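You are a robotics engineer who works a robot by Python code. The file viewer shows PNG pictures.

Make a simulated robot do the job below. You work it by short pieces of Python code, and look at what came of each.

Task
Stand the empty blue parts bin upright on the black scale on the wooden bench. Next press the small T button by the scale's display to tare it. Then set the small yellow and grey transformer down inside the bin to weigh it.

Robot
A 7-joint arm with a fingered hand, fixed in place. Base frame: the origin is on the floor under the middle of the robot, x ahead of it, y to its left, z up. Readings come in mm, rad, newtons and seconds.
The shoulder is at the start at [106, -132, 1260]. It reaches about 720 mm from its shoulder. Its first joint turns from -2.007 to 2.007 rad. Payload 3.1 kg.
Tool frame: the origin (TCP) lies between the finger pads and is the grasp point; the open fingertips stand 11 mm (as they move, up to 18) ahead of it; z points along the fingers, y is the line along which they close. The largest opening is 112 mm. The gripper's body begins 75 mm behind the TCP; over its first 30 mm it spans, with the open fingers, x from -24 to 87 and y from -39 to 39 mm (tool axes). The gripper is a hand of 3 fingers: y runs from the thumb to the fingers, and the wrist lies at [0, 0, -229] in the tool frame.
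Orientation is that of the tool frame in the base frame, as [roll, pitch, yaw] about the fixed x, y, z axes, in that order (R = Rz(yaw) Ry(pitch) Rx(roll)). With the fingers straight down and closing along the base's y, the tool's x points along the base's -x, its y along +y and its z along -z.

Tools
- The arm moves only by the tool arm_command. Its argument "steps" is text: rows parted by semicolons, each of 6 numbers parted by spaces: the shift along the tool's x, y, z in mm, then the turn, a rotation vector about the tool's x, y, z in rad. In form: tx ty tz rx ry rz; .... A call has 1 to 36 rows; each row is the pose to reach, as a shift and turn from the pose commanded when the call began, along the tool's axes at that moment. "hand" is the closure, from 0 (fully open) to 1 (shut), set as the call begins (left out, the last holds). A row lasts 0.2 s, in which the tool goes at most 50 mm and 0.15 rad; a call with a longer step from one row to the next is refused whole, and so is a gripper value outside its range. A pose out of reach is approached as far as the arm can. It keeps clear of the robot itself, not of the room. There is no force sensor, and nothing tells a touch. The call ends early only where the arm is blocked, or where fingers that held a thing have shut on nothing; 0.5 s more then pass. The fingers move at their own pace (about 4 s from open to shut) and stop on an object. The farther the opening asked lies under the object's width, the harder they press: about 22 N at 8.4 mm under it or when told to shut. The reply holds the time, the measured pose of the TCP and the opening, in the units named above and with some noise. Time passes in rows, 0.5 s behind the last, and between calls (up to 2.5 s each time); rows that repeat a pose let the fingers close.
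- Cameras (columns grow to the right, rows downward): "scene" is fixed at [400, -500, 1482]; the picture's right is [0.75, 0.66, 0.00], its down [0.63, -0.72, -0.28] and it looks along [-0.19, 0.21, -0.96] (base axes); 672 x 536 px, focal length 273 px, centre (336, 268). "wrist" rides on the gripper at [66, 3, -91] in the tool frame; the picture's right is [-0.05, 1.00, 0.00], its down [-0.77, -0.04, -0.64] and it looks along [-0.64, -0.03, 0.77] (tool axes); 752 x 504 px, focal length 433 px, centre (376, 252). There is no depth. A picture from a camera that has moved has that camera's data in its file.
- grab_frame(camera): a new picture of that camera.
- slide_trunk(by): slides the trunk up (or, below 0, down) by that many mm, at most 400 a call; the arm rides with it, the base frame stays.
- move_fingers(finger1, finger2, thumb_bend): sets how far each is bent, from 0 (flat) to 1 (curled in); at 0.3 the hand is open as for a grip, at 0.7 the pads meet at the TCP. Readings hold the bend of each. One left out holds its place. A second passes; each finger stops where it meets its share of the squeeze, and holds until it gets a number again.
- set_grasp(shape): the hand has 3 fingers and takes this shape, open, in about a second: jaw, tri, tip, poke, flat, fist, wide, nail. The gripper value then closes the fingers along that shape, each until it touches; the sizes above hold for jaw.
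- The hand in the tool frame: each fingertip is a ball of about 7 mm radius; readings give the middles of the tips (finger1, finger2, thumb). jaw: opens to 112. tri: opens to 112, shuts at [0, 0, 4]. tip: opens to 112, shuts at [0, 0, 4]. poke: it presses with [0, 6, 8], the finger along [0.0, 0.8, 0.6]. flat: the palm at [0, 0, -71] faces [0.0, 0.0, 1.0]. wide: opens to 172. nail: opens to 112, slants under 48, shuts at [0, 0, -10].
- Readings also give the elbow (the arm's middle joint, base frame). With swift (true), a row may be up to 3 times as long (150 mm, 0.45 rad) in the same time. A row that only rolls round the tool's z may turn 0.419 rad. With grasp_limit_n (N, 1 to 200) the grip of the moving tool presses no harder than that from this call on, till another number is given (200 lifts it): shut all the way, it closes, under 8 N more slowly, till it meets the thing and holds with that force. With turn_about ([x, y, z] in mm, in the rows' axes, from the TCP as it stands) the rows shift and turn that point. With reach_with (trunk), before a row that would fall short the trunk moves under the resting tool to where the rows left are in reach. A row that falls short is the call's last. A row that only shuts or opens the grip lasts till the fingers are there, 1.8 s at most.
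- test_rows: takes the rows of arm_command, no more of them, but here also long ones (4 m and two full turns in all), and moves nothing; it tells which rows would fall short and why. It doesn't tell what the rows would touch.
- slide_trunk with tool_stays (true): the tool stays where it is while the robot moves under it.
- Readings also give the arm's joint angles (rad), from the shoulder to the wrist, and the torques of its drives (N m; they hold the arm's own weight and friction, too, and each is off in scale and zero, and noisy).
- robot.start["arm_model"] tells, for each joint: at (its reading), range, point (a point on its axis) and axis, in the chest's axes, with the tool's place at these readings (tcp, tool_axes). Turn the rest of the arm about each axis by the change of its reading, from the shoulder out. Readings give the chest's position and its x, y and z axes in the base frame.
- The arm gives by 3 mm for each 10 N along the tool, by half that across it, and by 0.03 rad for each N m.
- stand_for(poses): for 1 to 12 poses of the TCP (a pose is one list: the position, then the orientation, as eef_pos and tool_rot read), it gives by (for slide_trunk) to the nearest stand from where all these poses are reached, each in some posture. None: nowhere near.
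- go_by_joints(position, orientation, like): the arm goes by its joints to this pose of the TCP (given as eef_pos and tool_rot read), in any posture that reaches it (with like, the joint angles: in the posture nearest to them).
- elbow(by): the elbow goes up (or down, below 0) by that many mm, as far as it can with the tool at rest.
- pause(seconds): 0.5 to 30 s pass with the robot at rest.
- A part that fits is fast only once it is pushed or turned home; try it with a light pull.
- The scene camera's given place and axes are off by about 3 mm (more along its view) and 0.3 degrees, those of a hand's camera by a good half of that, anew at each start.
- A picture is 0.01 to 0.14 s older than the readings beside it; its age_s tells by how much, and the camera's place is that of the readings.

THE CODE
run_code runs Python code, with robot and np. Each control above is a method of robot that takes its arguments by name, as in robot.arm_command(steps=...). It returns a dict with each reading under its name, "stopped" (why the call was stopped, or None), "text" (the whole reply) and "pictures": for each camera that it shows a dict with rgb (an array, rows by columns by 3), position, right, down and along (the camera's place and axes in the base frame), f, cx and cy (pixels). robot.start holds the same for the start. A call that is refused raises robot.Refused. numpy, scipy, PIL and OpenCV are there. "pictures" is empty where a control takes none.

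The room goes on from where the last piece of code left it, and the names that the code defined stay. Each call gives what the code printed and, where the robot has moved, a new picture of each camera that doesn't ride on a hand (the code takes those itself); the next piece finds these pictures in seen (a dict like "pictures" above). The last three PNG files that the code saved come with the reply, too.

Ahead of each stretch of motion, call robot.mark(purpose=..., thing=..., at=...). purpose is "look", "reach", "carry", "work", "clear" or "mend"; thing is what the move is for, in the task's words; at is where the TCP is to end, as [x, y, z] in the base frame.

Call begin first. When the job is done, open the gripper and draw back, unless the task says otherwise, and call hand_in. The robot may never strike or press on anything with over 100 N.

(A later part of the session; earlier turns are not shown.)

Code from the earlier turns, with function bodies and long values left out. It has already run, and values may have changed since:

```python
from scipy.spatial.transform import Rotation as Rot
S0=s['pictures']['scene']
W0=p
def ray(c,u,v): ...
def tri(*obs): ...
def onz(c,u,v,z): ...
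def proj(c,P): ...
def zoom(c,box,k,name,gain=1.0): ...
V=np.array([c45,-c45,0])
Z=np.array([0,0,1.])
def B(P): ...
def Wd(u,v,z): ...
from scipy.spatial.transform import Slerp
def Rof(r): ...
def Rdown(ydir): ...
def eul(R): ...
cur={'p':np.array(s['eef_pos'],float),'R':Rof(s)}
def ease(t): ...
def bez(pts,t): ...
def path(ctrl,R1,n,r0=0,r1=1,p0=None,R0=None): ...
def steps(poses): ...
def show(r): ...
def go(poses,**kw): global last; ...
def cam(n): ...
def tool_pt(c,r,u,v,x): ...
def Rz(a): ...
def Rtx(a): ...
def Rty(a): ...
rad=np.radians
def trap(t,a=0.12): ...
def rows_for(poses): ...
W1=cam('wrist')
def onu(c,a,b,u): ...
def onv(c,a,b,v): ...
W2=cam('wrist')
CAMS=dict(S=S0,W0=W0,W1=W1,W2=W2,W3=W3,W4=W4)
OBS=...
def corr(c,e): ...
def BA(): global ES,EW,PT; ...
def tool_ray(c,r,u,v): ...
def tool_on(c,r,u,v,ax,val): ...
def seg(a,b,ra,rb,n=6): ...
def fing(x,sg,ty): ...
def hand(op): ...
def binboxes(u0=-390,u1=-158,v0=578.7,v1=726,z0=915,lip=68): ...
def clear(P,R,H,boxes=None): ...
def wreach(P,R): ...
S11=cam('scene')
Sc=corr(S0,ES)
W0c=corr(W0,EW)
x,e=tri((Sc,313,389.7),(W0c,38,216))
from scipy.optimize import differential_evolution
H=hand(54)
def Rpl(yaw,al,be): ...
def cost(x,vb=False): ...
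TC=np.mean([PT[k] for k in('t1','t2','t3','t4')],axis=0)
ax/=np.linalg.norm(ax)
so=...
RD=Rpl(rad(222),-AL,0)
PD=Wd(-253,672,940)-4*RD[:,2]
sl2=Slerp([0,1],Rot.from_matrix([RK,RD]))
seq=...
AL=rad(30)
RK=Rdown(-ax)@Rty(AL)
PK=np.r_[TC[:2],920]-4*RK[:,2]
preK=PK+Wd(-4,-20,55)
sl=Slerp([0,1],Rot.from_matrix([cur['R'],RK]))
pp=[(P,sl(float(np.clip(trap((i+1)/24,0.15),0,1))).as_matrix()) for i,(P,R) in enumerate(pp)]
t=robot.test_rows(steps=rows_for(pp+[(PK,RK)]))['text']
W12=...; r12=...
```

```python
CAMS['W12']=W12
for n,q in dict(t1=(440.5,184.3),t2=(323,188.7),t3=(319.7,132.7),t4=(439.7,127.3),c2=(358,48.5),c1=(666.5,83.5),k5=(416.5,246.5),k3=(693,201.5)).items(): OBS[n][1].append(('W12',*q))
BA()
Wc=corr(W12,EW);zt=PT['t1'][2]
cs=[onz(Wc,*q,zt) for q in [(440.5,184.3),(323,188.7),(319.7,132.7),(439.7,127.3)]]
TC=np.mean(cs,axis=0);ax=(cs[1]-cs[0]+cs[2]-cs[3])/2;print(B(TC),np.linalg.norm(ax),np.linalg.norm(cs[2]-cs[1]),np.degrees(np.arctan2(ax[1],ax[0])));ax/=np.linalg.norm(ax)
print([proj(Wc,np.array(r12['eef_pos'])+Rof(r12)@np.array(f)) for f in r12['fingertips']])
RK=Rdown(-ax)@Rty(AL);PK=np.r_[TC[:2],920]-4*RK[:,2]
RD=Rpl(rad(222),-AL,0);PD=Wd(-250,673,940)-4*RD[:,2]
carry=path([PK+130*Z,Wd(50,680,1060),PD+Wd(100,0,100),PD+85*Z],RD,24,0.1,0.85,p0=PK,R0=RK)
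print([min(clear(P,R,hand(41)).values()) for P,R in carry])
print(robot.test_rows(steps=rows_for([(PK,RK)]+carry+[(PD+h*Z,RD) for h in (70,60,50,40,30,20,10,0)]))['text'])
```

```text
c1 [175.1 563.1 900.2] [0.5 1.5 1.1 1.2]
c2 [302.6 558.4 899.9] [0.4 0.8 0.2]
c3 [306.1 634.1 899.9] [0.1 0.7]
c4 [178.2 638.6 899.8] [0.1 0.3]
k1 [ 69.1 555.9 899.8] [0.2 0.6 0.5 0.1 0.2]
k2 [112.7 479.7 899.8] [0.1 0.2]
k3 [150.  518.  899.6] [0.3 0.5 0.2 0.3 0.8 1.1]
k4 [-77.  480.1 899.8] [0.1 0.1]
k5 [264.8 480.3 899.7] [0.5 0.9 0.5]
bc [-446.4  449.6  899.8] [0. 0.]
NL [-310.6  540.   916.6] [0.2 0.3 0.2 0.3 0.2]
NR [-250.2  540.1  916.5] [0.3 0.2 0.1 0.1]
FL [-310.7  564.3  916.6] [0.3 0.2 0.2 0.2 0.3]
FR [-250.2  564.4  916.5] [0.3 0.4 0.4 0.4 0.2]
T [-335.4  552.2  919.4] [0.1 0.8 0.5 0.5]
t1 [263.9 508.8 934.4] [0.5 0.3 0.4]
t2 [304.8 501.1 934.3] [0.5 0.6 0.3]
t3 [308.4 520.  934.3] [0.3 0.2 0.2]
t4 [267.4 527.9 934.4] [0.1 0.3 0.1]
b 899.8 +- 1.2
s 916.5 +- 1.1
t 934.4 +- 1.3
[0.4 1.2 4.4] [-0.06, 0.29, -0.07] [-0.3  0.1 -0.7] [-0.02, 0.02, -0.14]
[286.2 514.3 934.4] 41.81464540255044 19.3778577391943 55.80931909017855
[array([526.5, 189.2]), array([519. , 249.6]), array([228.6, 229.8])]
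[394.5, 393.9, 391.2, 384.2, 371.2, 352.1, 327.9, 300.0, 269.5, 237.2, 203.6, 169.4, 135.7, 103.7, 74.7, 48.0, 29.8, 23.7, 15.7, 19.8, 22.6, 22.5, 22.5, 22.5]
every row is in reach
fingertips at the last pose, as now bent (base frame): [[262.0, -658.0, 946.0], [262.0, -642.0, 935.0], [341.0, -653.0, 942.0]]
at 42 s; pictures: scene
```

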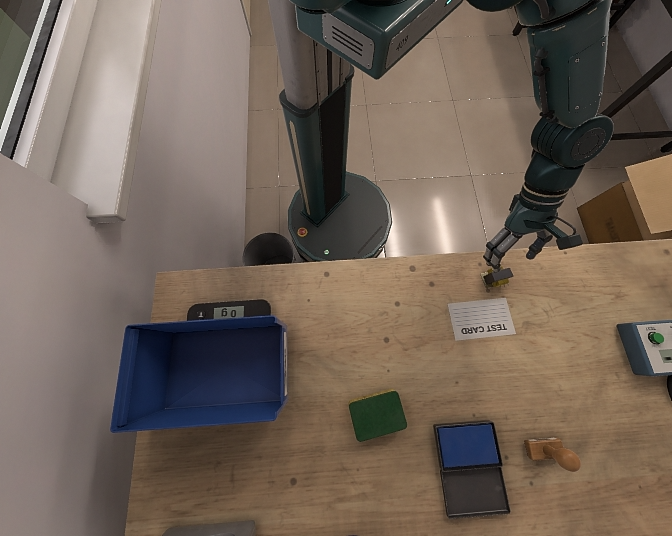

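```python
OFF=np.array(r12['eef_pos'])-cur['p'];OFF[2]=0
tg=PK-OFF+0.5*RK[:,1]
r13=go(path([tg+25*Z,tg],RK,7),hand=0.52)
W13=cam('wrist')
err=RK.T@(np.array(r13['eef_pos'])-PK);print('err tool',err)
zoom(W13,(150,50,600,400),3,'a.png',1.4)
if np.abs(err).max()<2.5:
    r14=go([(cur['p'],cur['R'])],hand=0.75)
    W14=cam('wrist')
    zoom(W14,(150,50,600,400),3,'b.png',1.4)
```

```text
stopped None | t 43.2 | tcp(uvz) [285.2 513.2 923.6] cmd [283.7 512.  923.5] | rot err 0.009
   grip_width 53.1
   bend [0.51, 0.51, 0.51]
   fingertips [[10.2, 33.0, 4.5], [-9.7, 33.1, 5.5], [0.0, -34.0, 2.6]]
   joint angles [1.52, -1.628, 1.445, 1.026, 2.211, -0.421, -0.049]
   joint torques [0.49, -0.64, -7.13, -4.31, -0.24, 0.09, 0.04]
   elbow [302.4, -114.6, 1281.4]
   chest position [1.0, -1.3, 1283.6]
err tool [0.7 0.8 0.3]
stopped None | t 44.2 | tcp(uvz) [285.5 513.3 923.4] cmd [283.7 512.  923.5] | rot err 0.007
   grip_width 37.6
   bend [0.57, 0.57, 0.57]
   fingertips [[9.9, 25.3, 3.9], [-9.8, 25.0, 4.5], [0.0, -24.5, 3.0]]
   joint angles [1.52, -1.628, 1.447, 1.026, 2.211, -0.419, -0.049]
   joint torques [-0.38, -0.09, -7.18, -4.67, -0.22, -0.05, 0.03]
   elbow [302.4, -114.6, 1281.4]
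   chest position [1.3, -1.3, 1283.6]
at 44 s; pictures: scene, a.png, b.png
```

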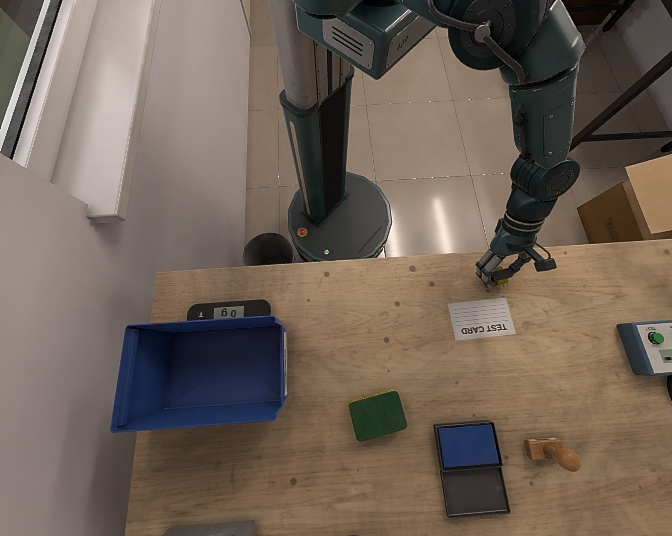

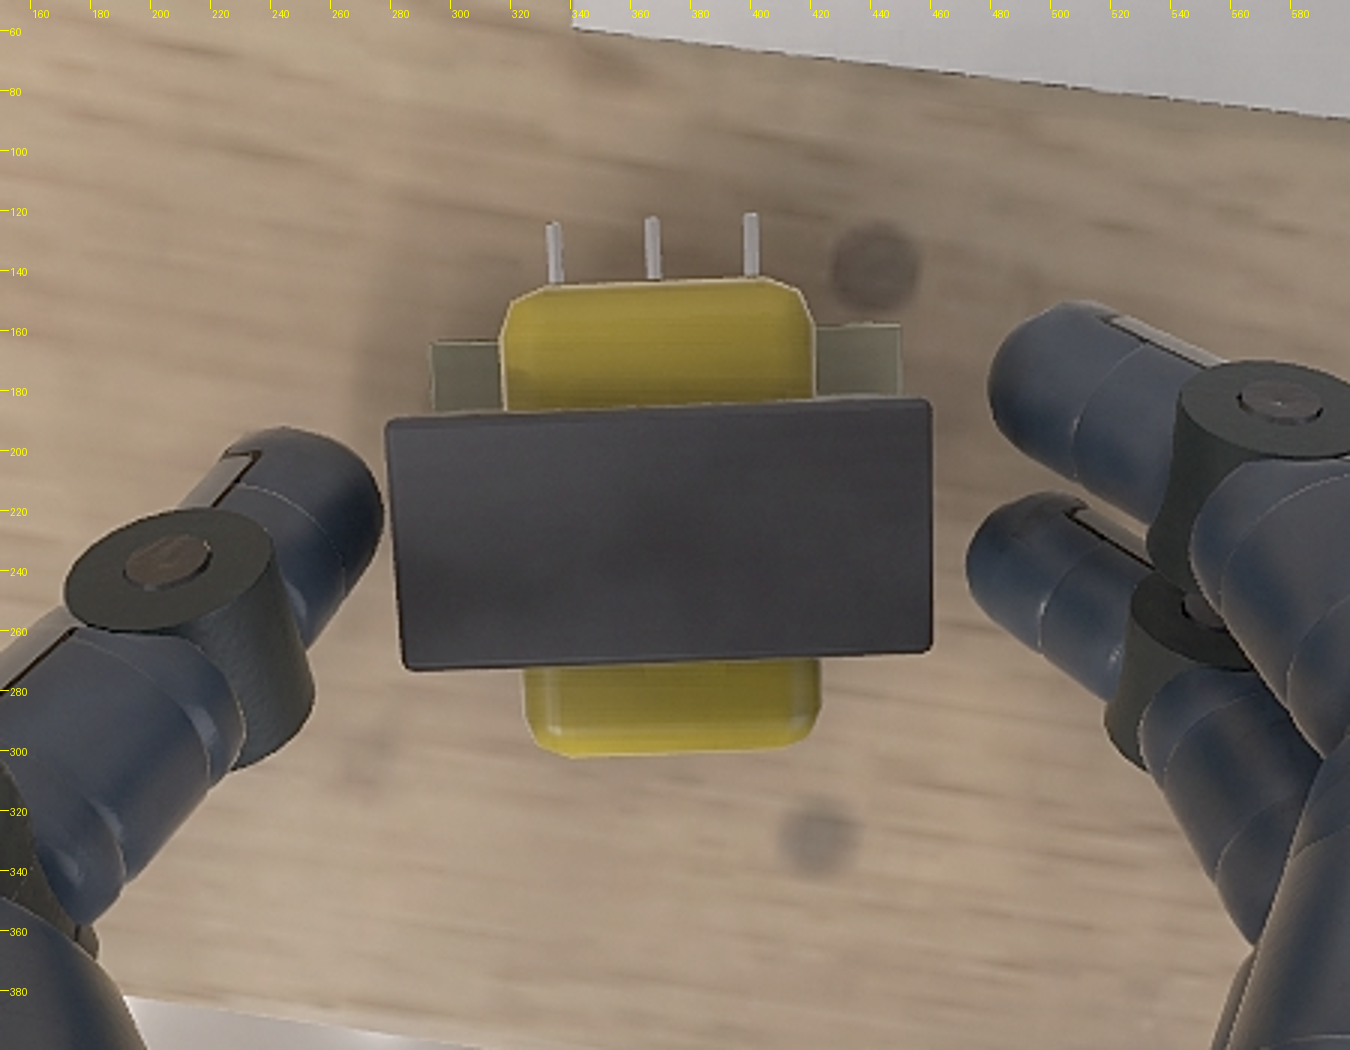

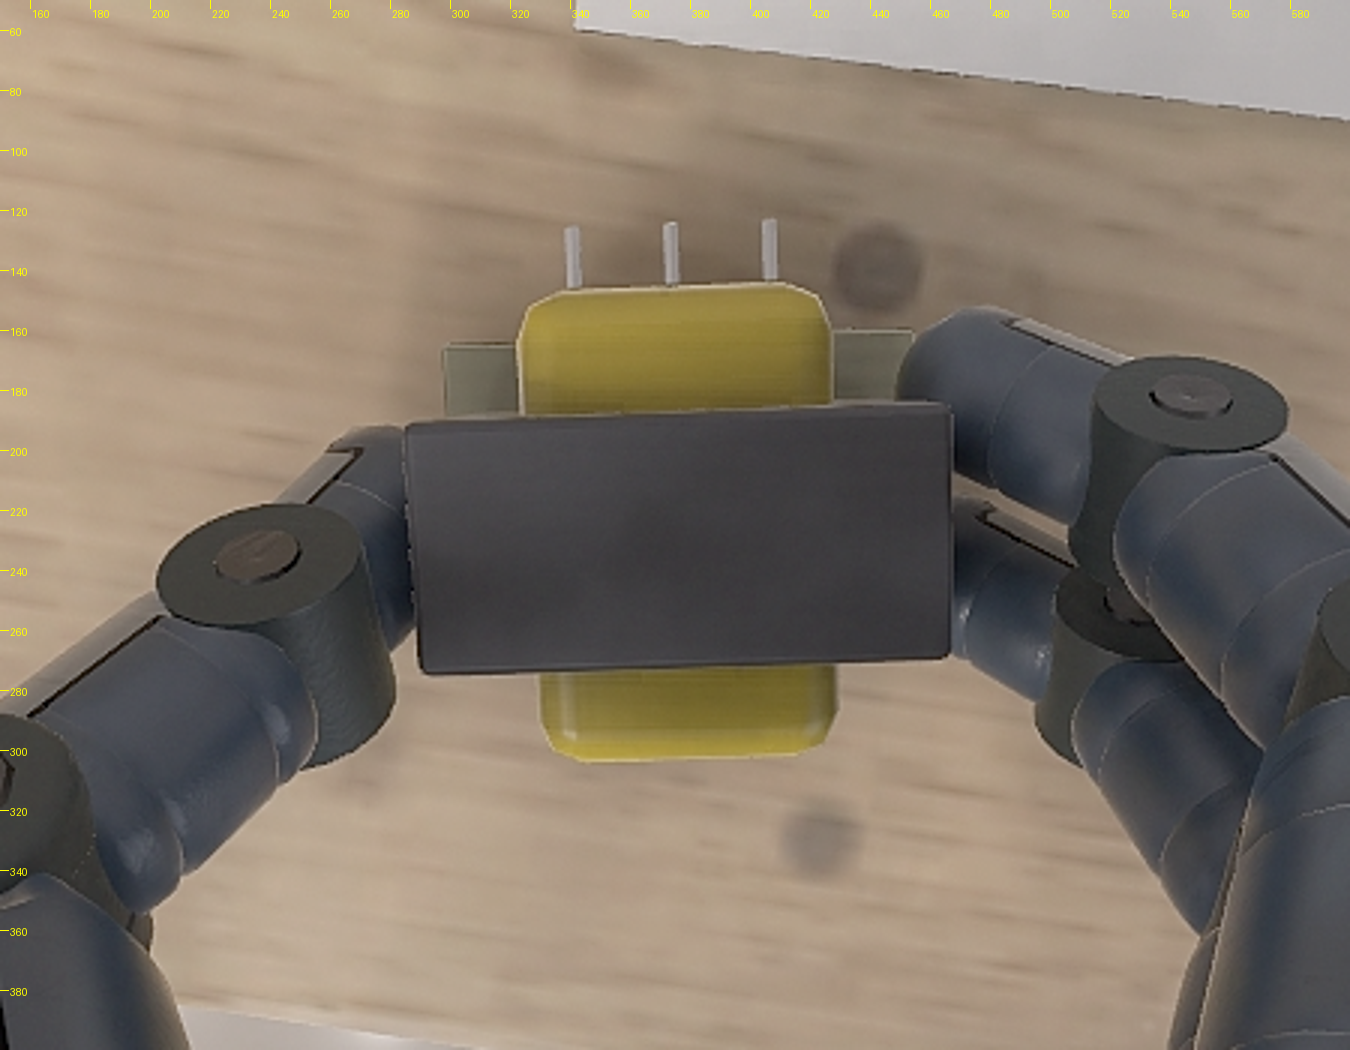

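```python
HT=np.vstack([hand(38),[[0,0,5,35]]])
top=PD+92*Z
carry=path([cur['p']+130*Z,Wd(50,680,1075),PD+Wd(90,0,125),top],RD,26,0.1,0.8)
print(steps(carry),[min(clear(P,R,HT).values()) for P,R in carry])
t=robot.test_rows(steps=rows_for(carry+[(PD+h*Z,RD) for h in (70,60,50,40,30,20,10,0)]))['text'];print(t)
if t.startswith('every') and steps(carry)[0]<50:
    robot.mark(purpose='carry',thing='small yellow and grey transformer',at=[float(a) for a in PD])
    r15=go(carry)
    W15=cam('wrist');S15=cam('scene')
    zoom(W15,(0,0,752,504),2,'a.png',1.6)
    zoom(S15,(80,230,360,470),4,'b.png',1.6)
```

```text
(np.float64(37.454111104772494), 0.08842475044081874) [393.3, 392.8, 390.8, 385.8, 376.1, 361.3, 341.7, 318.4, 292.4, 264.4, 235.1, 205.0, 174.5, 144.1, 114.7, 87.1, 55.8, 29.7, 13.7, 11.7, 16.8, 16.2, 16.1, 16.1, 16.1, 16.1]
every row is in reach
fingertips at the last pose, as now bent (base frame): [[275.0, -659.0, 946.0], [276.0, -642.0, 936.0], [326.0, -652.0, 942.0]]
stopped None | t 50.6 | tcp(uvz) [-247.8  672.7 1037.3] cmd [-248.5  671.7 1035.5] | rot err 0.005
   grip_width 37.6
   bend [0.57, 0.57, 0.57]
   fingertips [[9.9, 25.3, 3.9], [-9.8, 25.0, 4.5], [0.0, -24.5, 3.0]]
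   joint angles [1.447, -0.401, 1.332, 0.684, 2.717, -0.723, -0.735]
   joint torques [0.33, -0.79, -8.15, -5.62, -0.36, 0.43, 0.06]
   elbow [194.4, -345.9, 1303.2]
   chest position [0.6, -3.1, 1279.3]
at 51 s; pictures: scene, a.png, b.png
```

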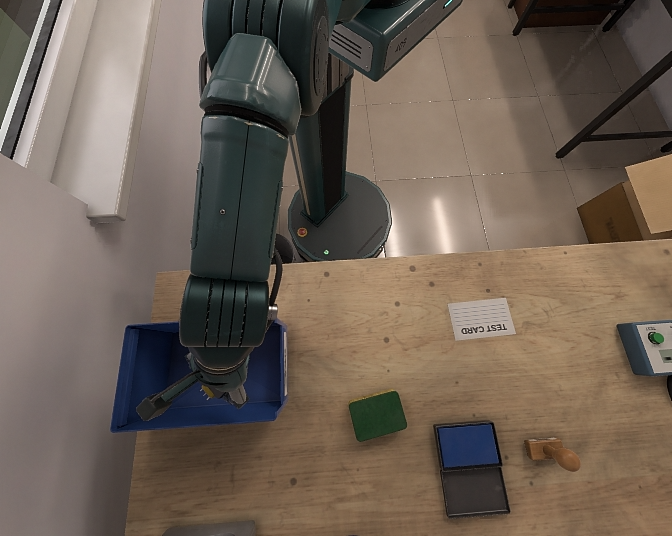

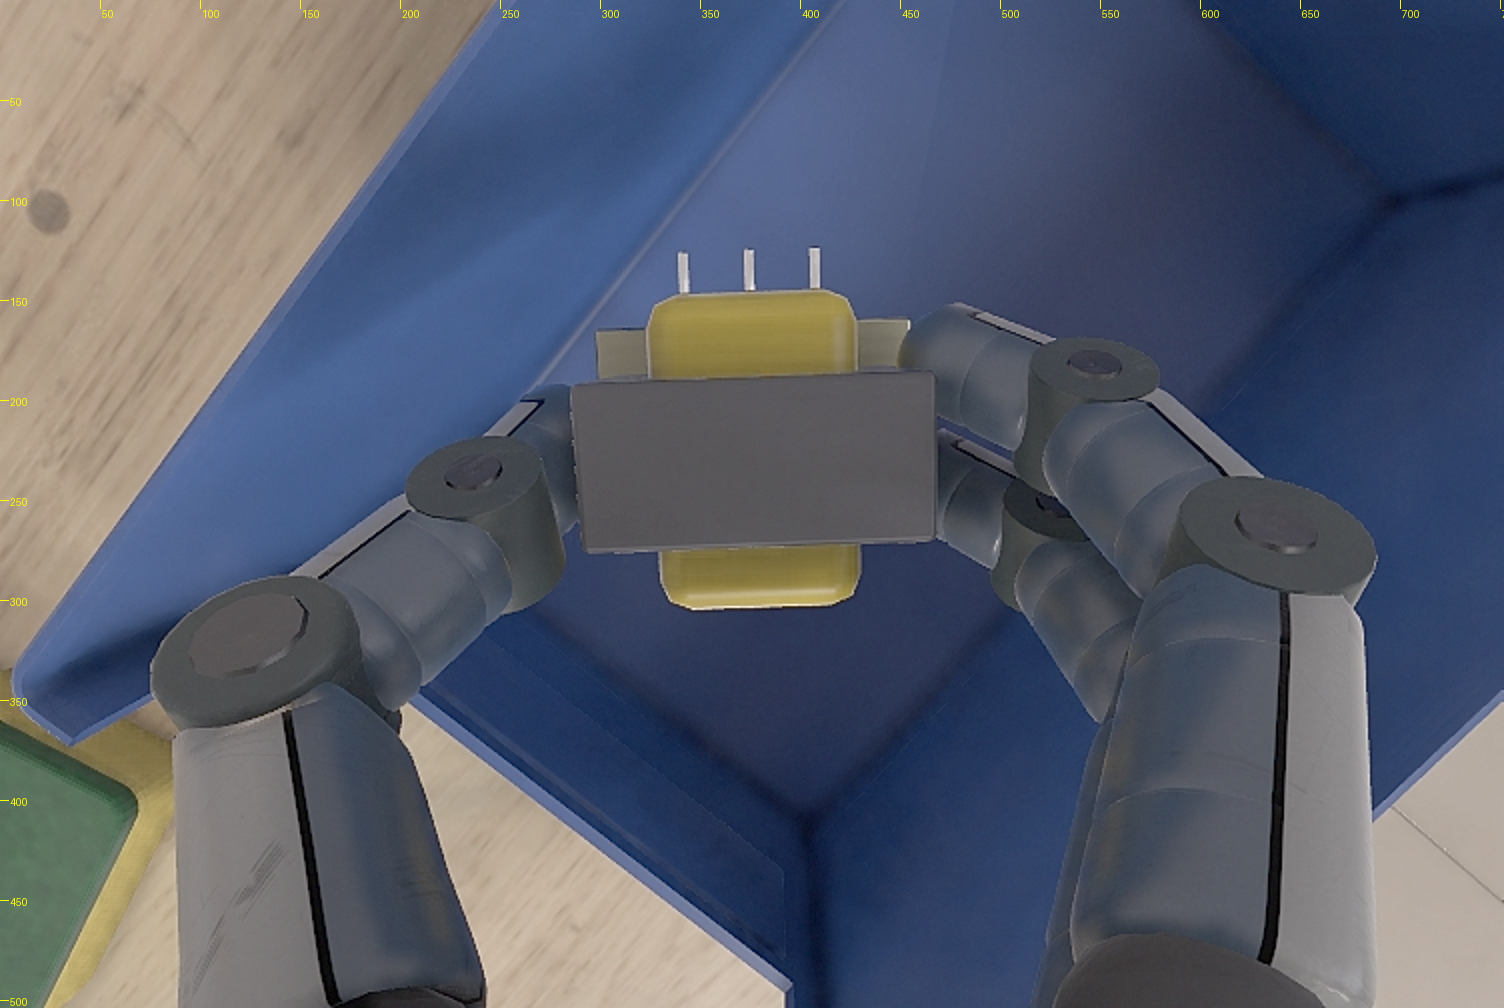

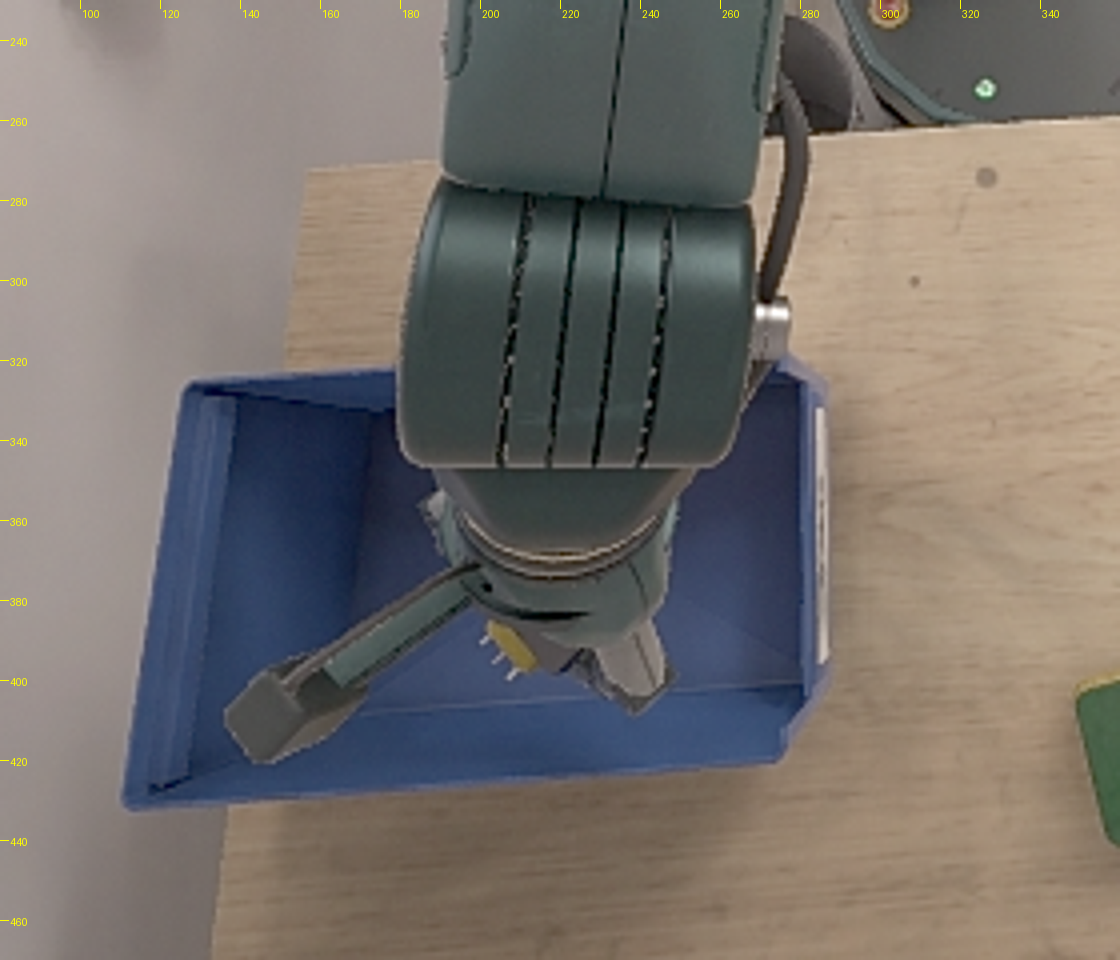

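```python
Wc=corr(W15,EW);Sc=corr(S0,ES)
print('far rim outer',[B(onz(Wc,*q,1039.5)) for q in [(247,0),(10,332)]],'flange tip',B(onz(Wc,35,371,1039.5)))
print('near rim outer',[B(onz(Wc,*q,1039.5)) for q in [(751,351),(688,410)]])
print('lip',[B(onz(Wc,*q,986.5)) for q in [(205,352),(392,494)]])
for z in (917,920,923,926): print(z,'floor',[B(onz(Wc,*q,z)) for q in [(403,409),(695,102)]],[B(onz(Sc,*q,z)) for q in [(173,333)]])
x,e=tri((Wc,695,102),(Sc,173,333));print(B(x),e)
Ww=corr(W2,EW);print('first views: floor corner',B(tri((Ww,597,280),(Sc,307.5,279.3))[0]),B(tri((corr(W1,EW),505,180),(Sc,308,279.5))[0]))
zoom(W15,(330,330,480,504),6,'a.png',2.4)
zoom(W15,(600,20,752,200),6,'b.png',2.4)
for dv in (0,-1,-2):print(clear(PD+dv*V,RD,hand(50)))
```

```text
far rim outer [array([-269.4,  730.5, 1039.5]), array([-161.8,  730.4, 1039.5])] flange tip [-156.7  719.  1039.5]
near rim outer [array([-286.1,  576.3, 1039.5]), array([-264. ,  576.4, 1039.5])]
lip [array([-159.6,  690. ,  986.5]), array([-160. ,  592. ,  986.5])]
917 floor [array([-164.2,  585.9,  917. ]), array([-388.3,  583.2,  917. ])] [array([-389.3,  584.7,  917. ])]
920 floor [array([-165.4,  587.1,  920. ]), array([-386.6,  584.4,  920. ])] [array([-387.6,  585. ,  920. ])]
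923 floor [array([-166.6,  588.3,  923. ]), array([-384.9,  585.7,  923. ])] [array([-385.9,  585.2,  923. ])]
926 floor [array([-167.9,  589.5,  926. ]), array([-383.3,  586.9,  926. ])] [array([-384.2,  585.5,  926. ])]
[-385.9  585.2  922.1] [0.4, 0.4]
first views: floor corner [-118.2  492.5  913.8] [-118.1  494.6  914.3]
{'near': 13.9, 'far': 16.6, 'back': 103.1, 'lip': 18.0, 'flN': 14.5, 'flF': 37.2}
{'near': 12.9, 'far': 17.6, 'back': 103.1, 'lip': 18.0, 'flN': 13.8, 'flF': 37.7}
{'near': 11.9, 'far': 18.6, 'back': 103.1, 'lip': 18.0, 'flN': 13.2, 'flF': 38.2}
at 51 s; pictures: a.png, b.png
```

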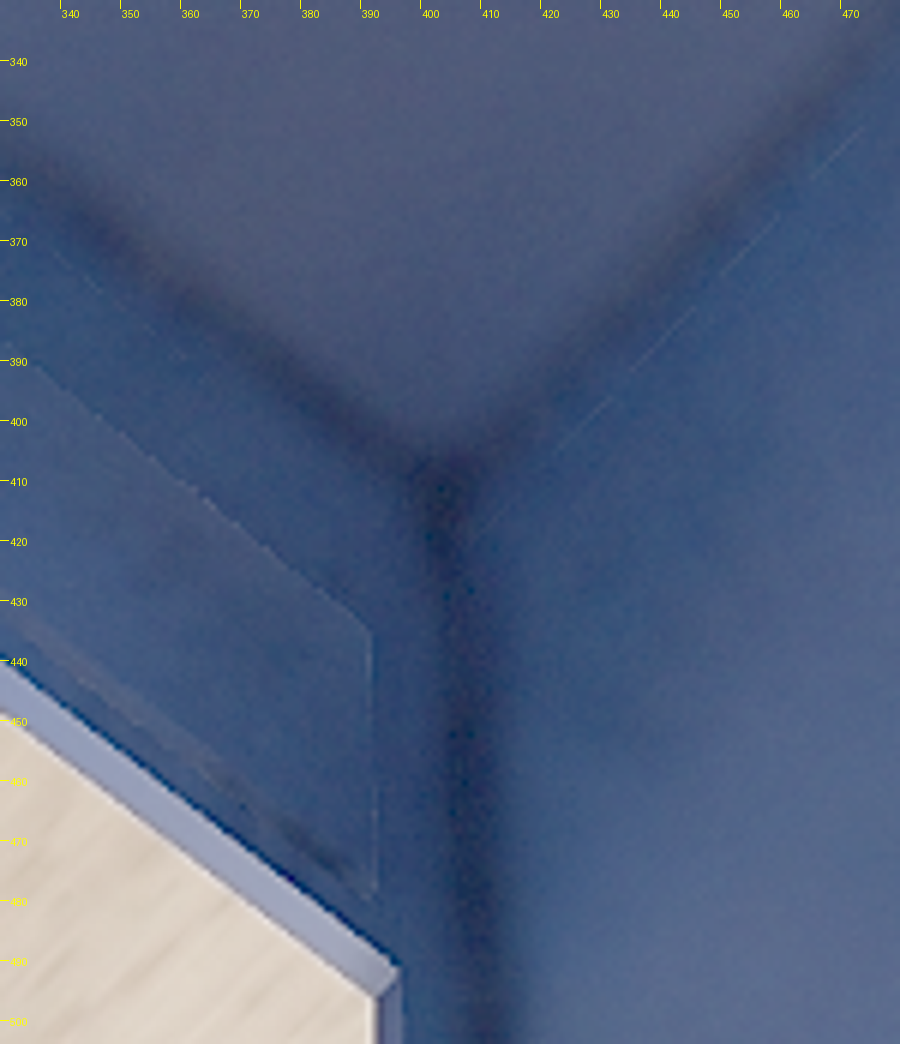

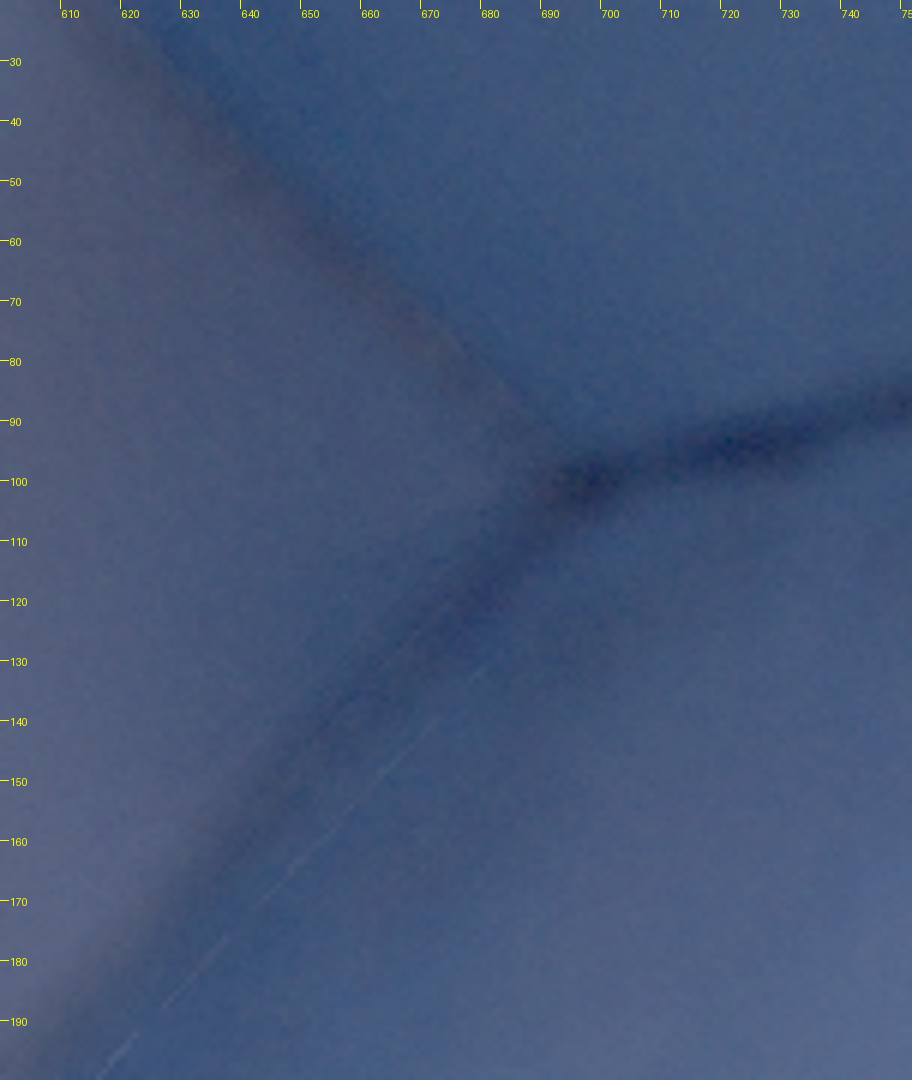

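```python
pp=path([PD+Wd(-0.5,-0.5,0)],RD,12)
r16=go(pp)
W16=cam('wrist');S16=cam('scene')
zoom(W16,(0,0,752,504),2,'a.png',1.6)
zoom(S16,(80,230,360,470),4,'b.png',1.6)
```

```text
stopped None | t 53.6 | tcp(uvz) [-246.3  671.3  945.4] cmd [-249.   671.2  943.5] | rot err 0.006
   grip_width 37.6
   bend [0.57, 0.57, 0.57]
   fingertips [[9.9, 25.3, 3.9], [-9.8, 25.0, 4.5], [0.0, -24.5, 3.0]]
   joint angles [1.129, 0.012, 1.684, 0.37, 2.752, -0.654, -0.834]
   joint torques [0.43, -0.63, -7.29, -5.69, -0.28, 0.19, 0.08]
   elbow [214.0, -337.3, 1221.2]
   chest position [1.0, -2.8, 1279.0]
at 54 s; pictures: scene, a.png, b.png
```

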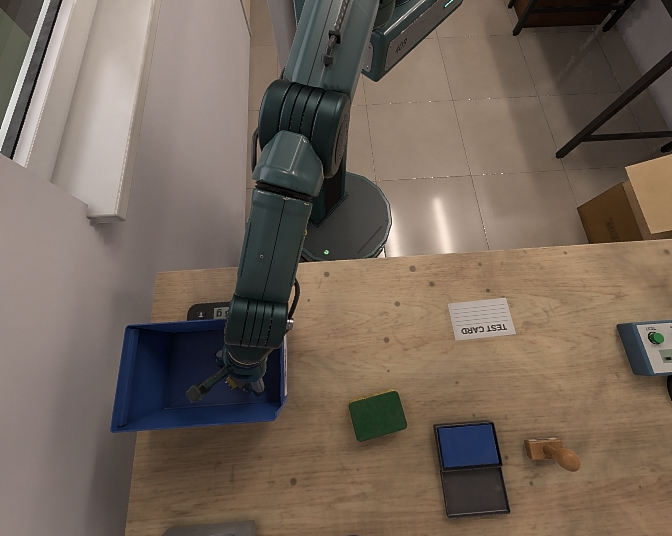

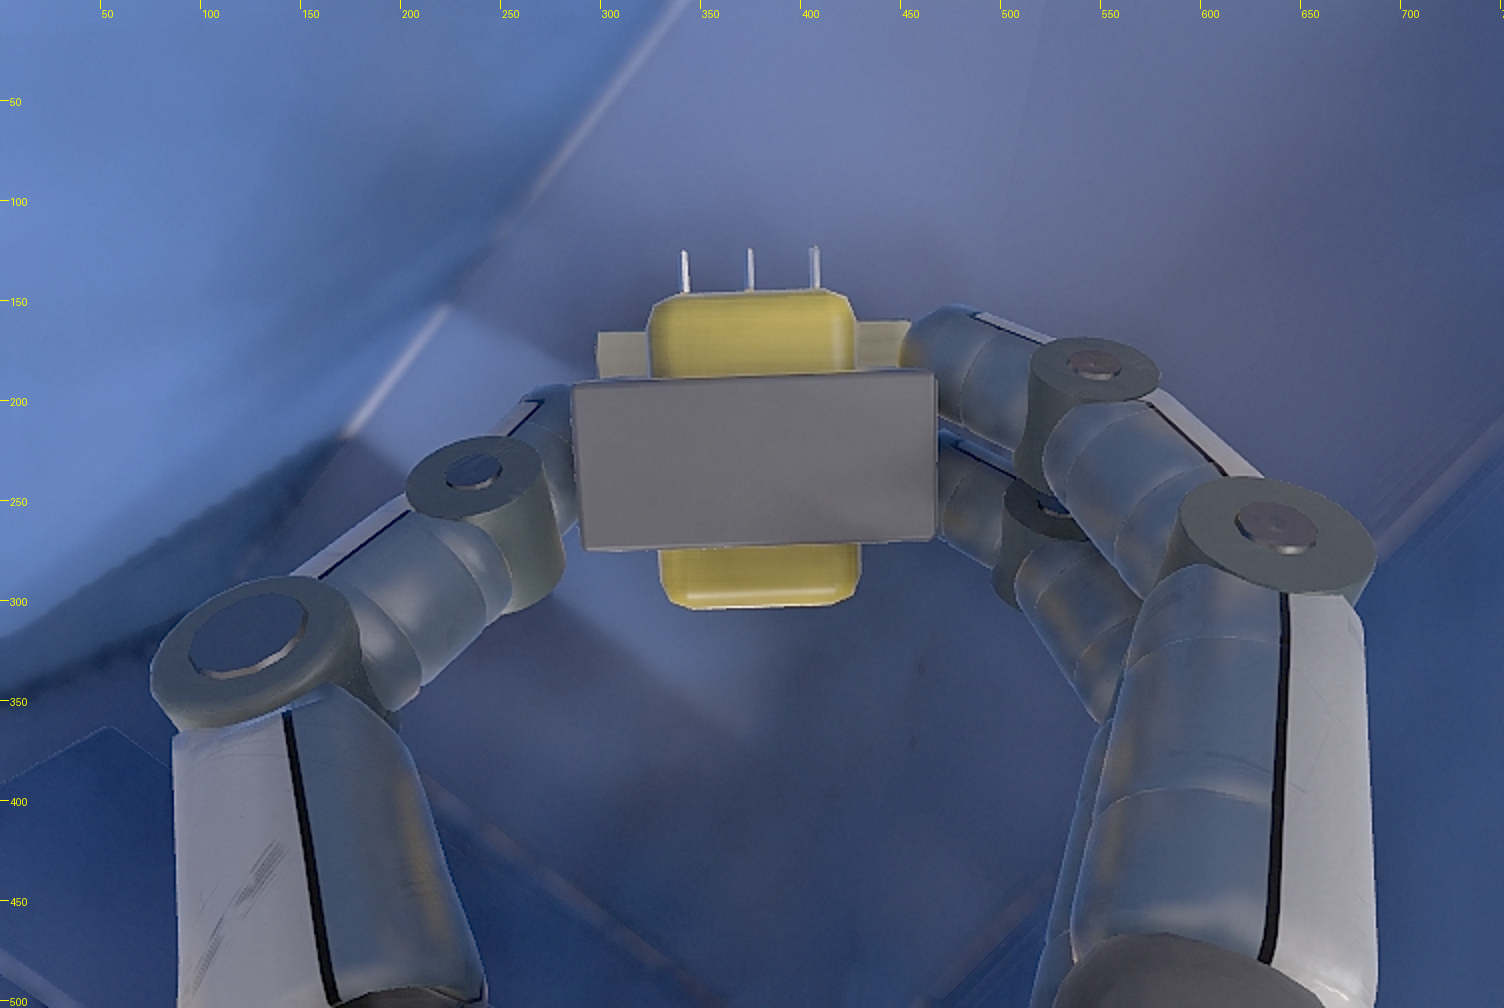

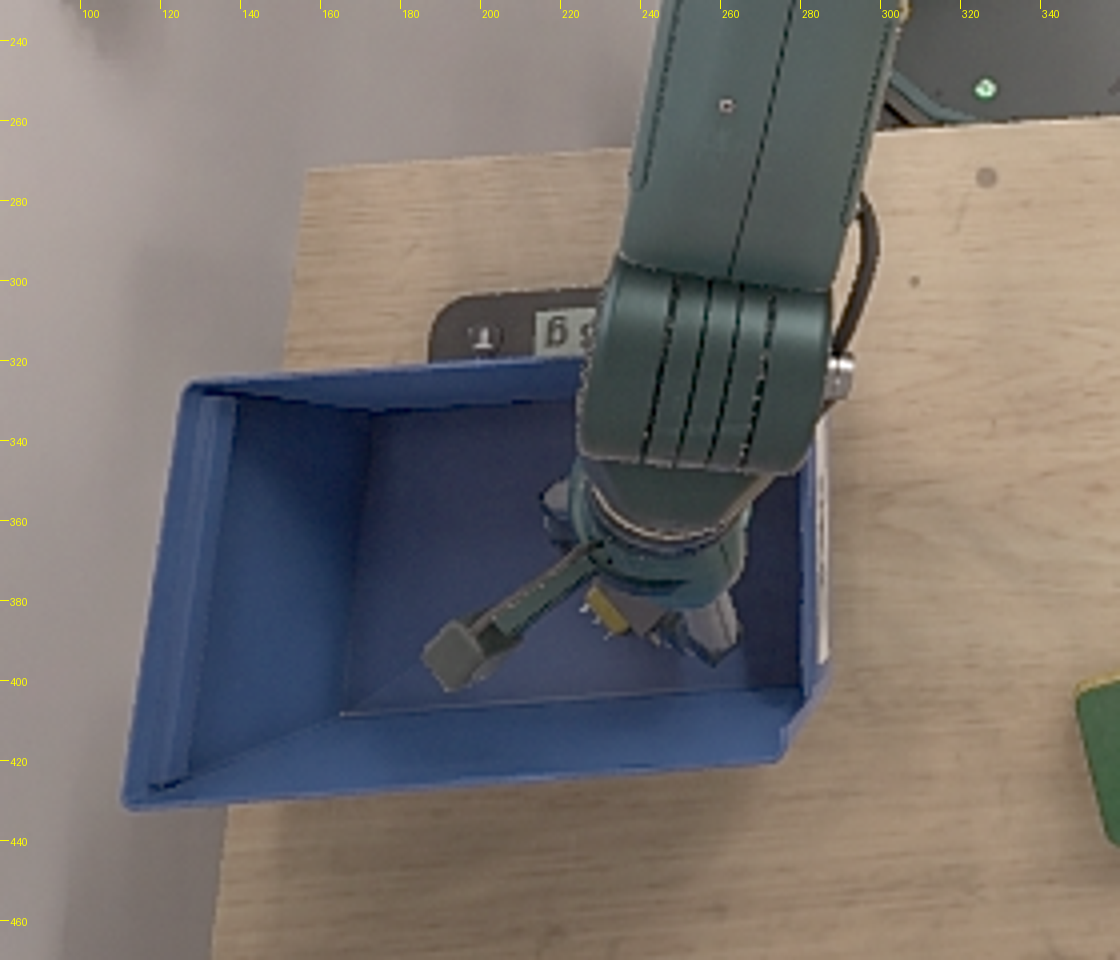

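```python
END=Wd(-60,500,1110)
robot.mark(purpose='clear',thing='small yellow and grey transformer',at=[float(a) for a in END])
r17=go([(cur['p'],cur['R'])],hand=0.53)
W17=cam('wrist');zoom(W17,(0,0,752,504),2,'a.png',1.6)
p0=cur['p'].copy()
pp=path([p0+55*Z,p0+Wd(12,-14,135)],RD,10)
print([min(clear(P,R,hand(53)).values()) for P,R in pp])
t=robot.test_rows(steps=rows_for(pp))['text'];print(t)
if r17['grip_width']>49 and t.startswith('every'):
    r18=go(pp)
    W18=cam('wrist');zoom(W18,(0,0,752,504),2,'b.png',1.6)
    pp=path([cur['p']+Wd(25,-25,35),END],RD,12)
    cl=[min(clear(P,R,hand(112)).values()) for P,R in pp];print(cl,steps(pp))
    t=robot.test_rows(steps=rows_for(pp))['text'];print(t)
    if r18['stopped'] is None and min(cl)>15 and t.startswith('every'):
        r19=go(pp,hand=0)
S19=cam('scene');zoom(S19,(80,260,320,460),5,'c.png',1.6)
```

```text
stopped None | t 54.9 | tcp(uvz) [-246.5  671.   945.5] cmd [-249.   671.2  943.5] | rot err 0.005
   grip_width 52.0
   bend [0.52, 0.52, 0.51]
   fingertips [[10.0, 32.7, 4.0], [-10.3, 33.4, 4.2], [0.7, -34.1, 2.7]]
   joint angles [1.129, 0.012, 1.684, 0.37, 2.752, -0.654, -0.834]
   joint torques [-0.08, -0.36, -7.19, -5.06, -0.18, 0.27, 0.0]
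   elbow [214.0, -337.3, 1221.2]
   chest position [0.9, -2.7, 1279.0]
[13.9, 13.8, 14.8, 20.2, 19.6, 23.3, 30.4, 38.0, 44.1, 45.8]
every row is in reach
fingertips at the last pose, as now bent (base frame): [[266.0, -640.0, 1081.0], [266.0, -623.0, 1071.0], [333.0, -634.0, 1077.0]]
stopped None | t 57.2 | tcp(uvz) [-233.4  656.4 1079. ] cmd [-237.   657.2 1078.5] | rot err 0.007
   grip_width 52.0
   bend [0.52, 0.52, 0.51]
   fingertips [[10.0, 32.7, 4.0], [-10.3, 33.4, 4.2], [0.7, -34.1, 2.7]]
   joint angles [0.997, 0.173, 1.04, 1.087, 2.73, -0.576, -0.824]
   joint torques [0.13, -0.53, -6.69, -5.19, -0.19, 0.22, 0.05]
   elbow [221.5, -319.4, 1369.8]
   chest position [0.8, -2.6, 1279.4]
[31.4, 34.4, 39.4, 46.7, 57.8, 72.1, 86.9, 100.9, 115.6, 128.9, 137.8, 141.0] (np.float64(31.341664451837403), 0.0)
every row is in reach
fingertips at the last pose, as now bent (base frame): [[280.0, -404.0, 1112.0], [280.0, -386.0, 1102.0], [347.0, -398.0, 1108.0]]
stopped None | t 60.5 | tcp(uvz) [ -57.3  499.9 1111.1] cmd [ -60.  500. 1110.] | rot err 0.004
   grip_width 110.8
   bend [0.3, 0.3, 0.31]
   fingertips [[10.3, 61.8, 4.6], [-10.0, 62.7, 3.2], [-0.3, -63.2, 2.9]]
   joint angles [0.274, 0.827, 0.4, 2.18, 1.939, -0.269, 0.079]
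   joint torques [0.26, -0.54, -4.18, -4.02, -0.15, 0.04, 0.0]
   elbow [251.0, -148.7, 1486.1]
   chest position [2.1, -0.6, 1279.1]
at 61 s; pictures: scene, a.png, b.png, c.png
```

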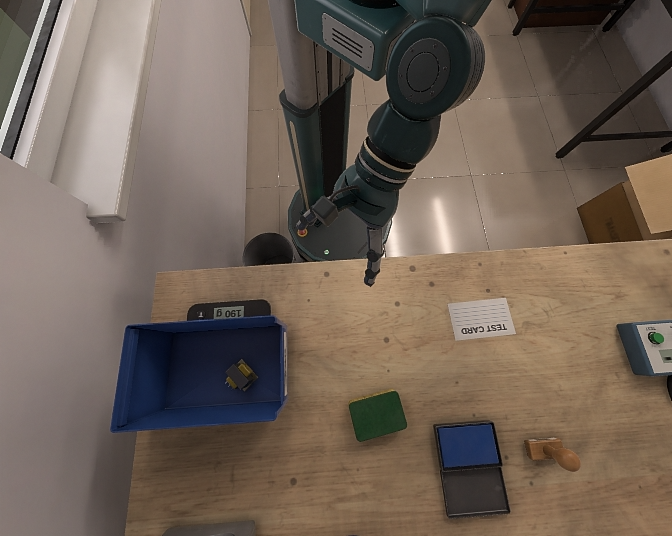

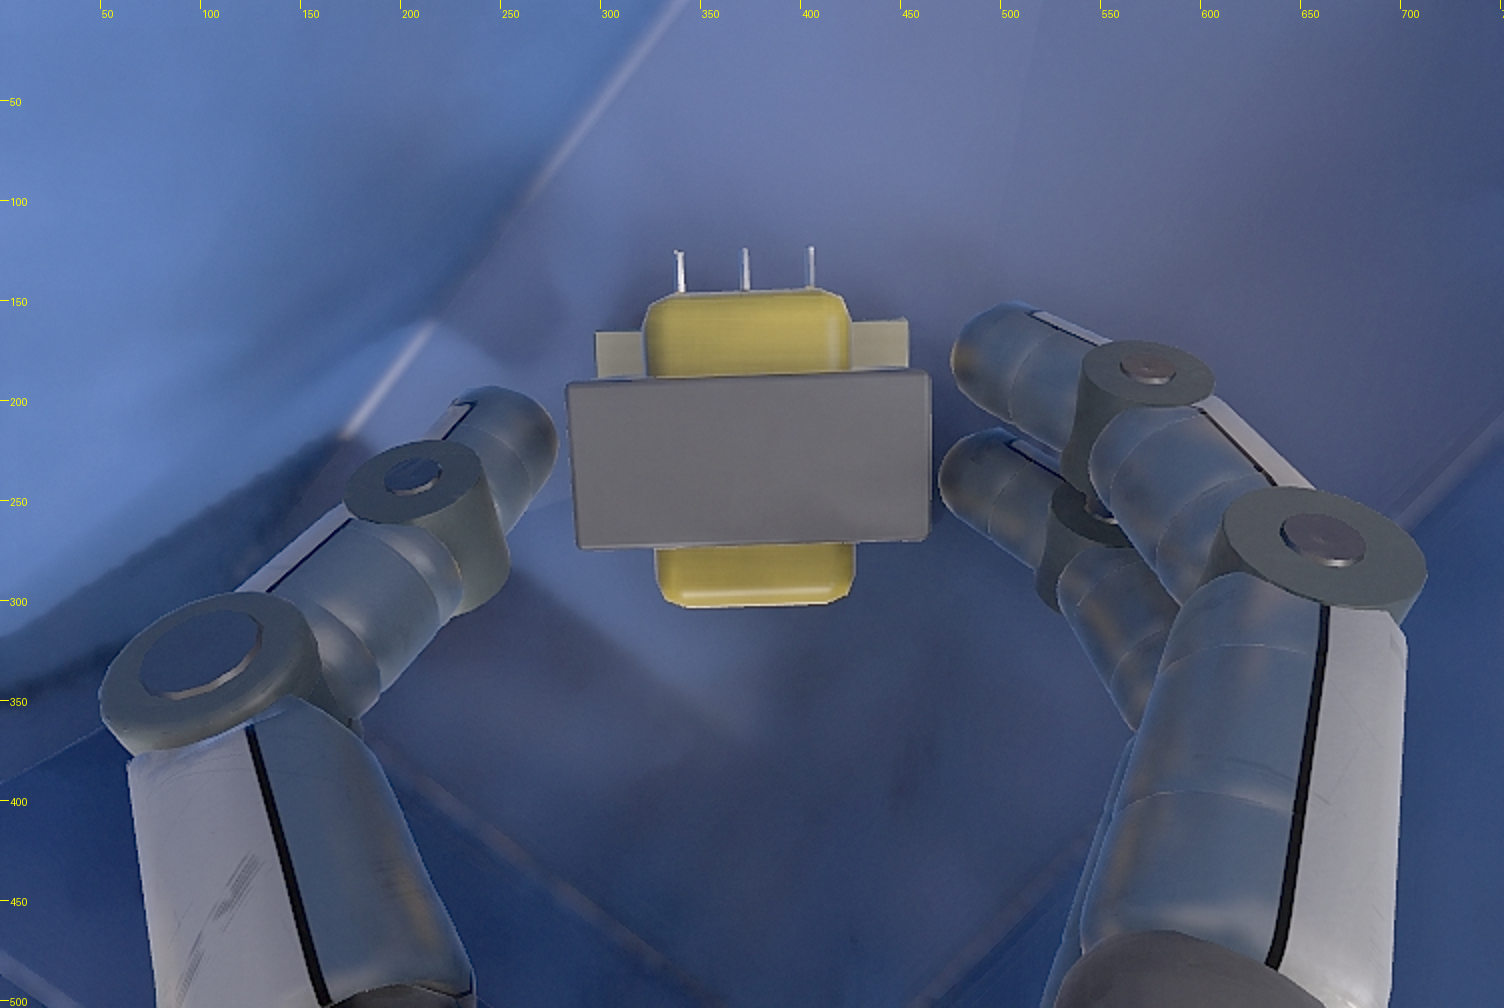

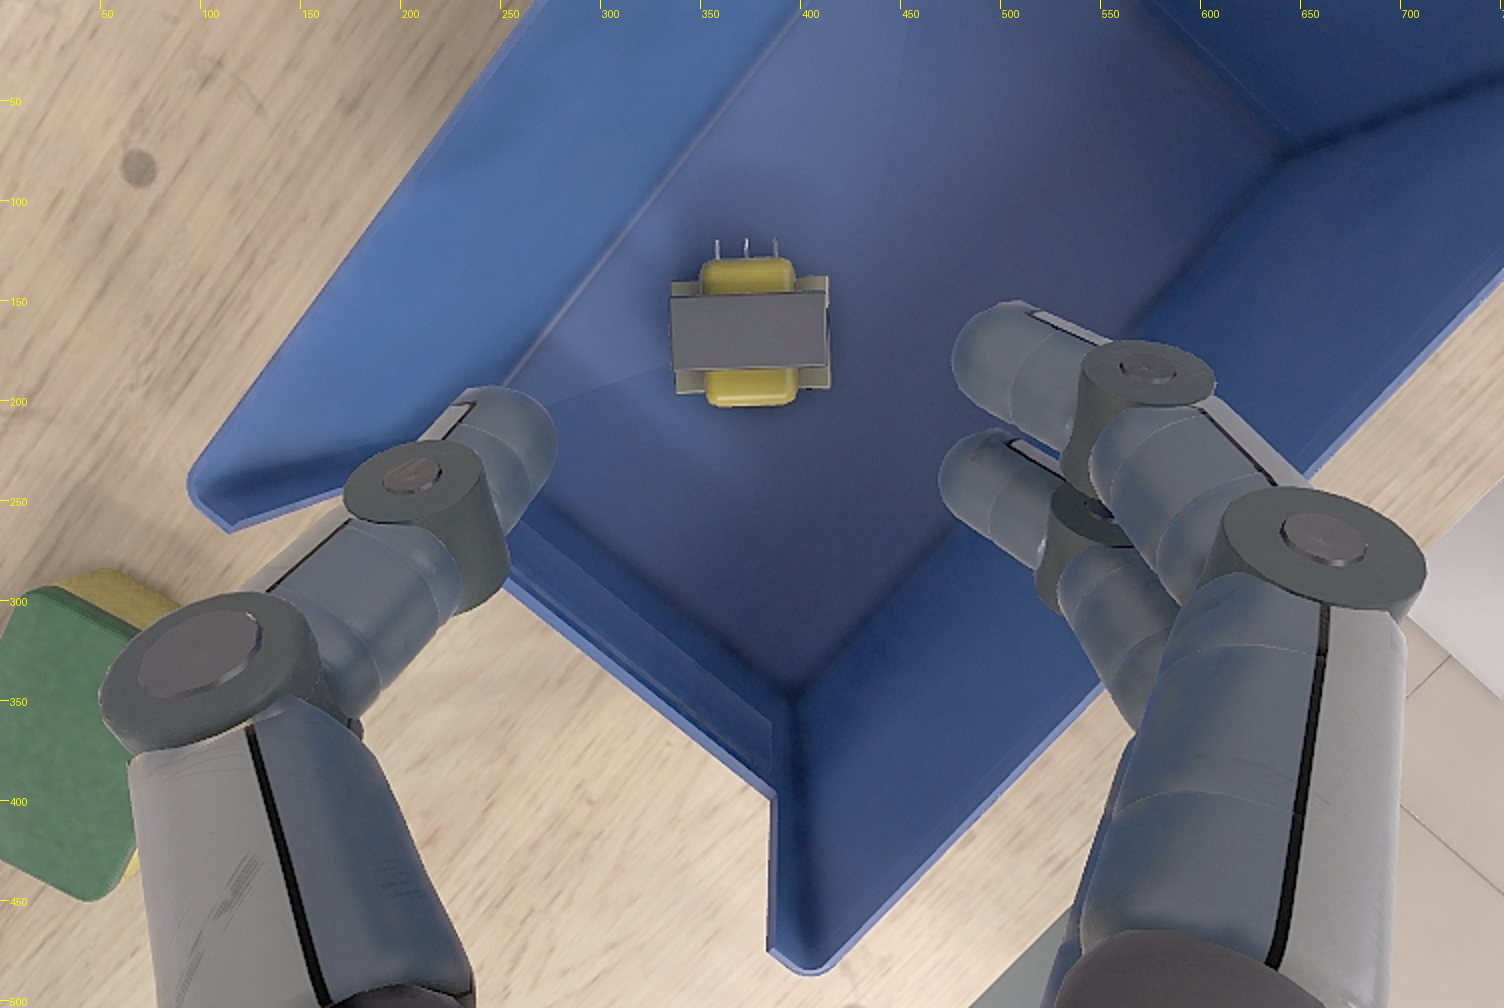

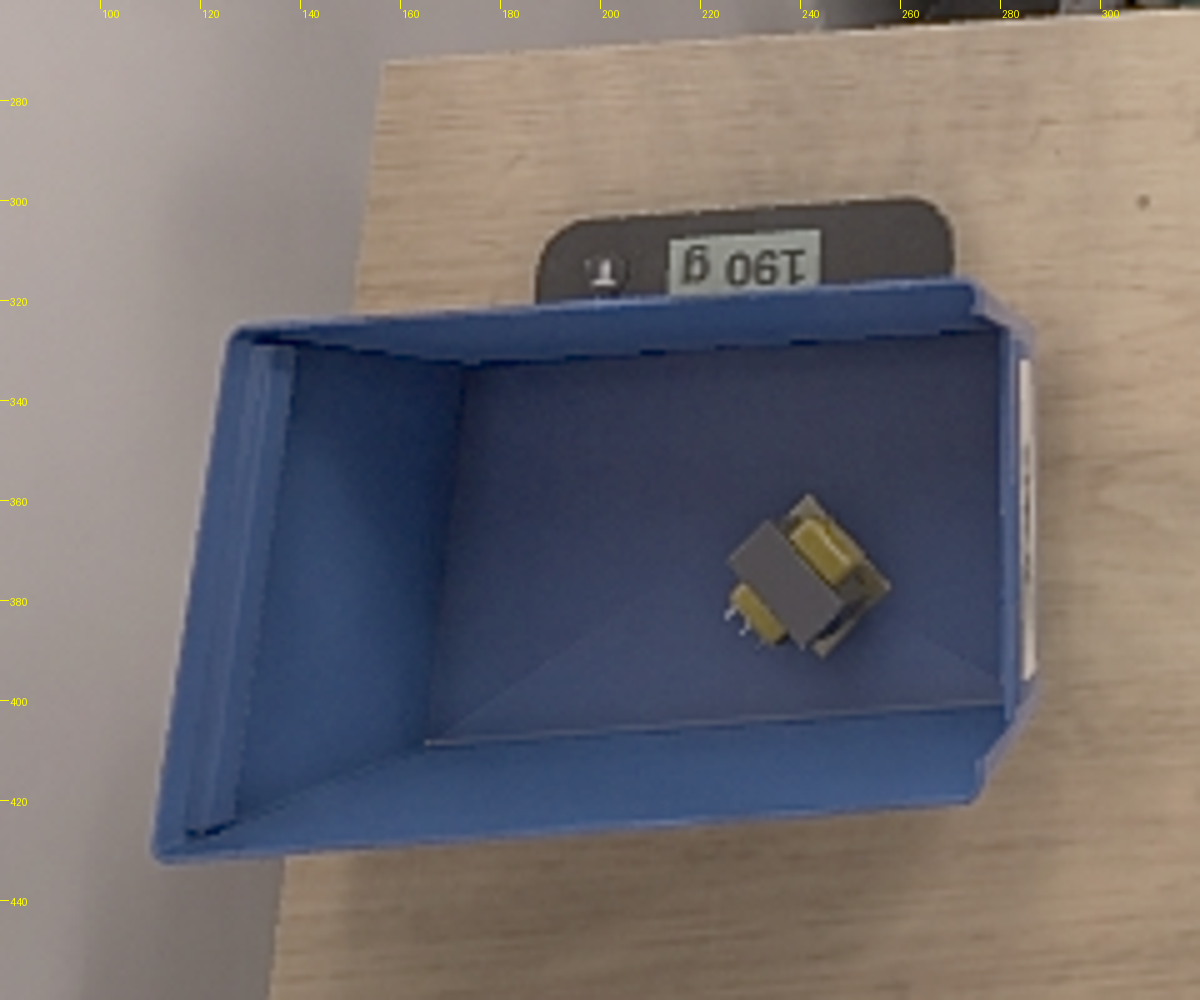

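Request:
hand_in()

```text
Handed in.
```

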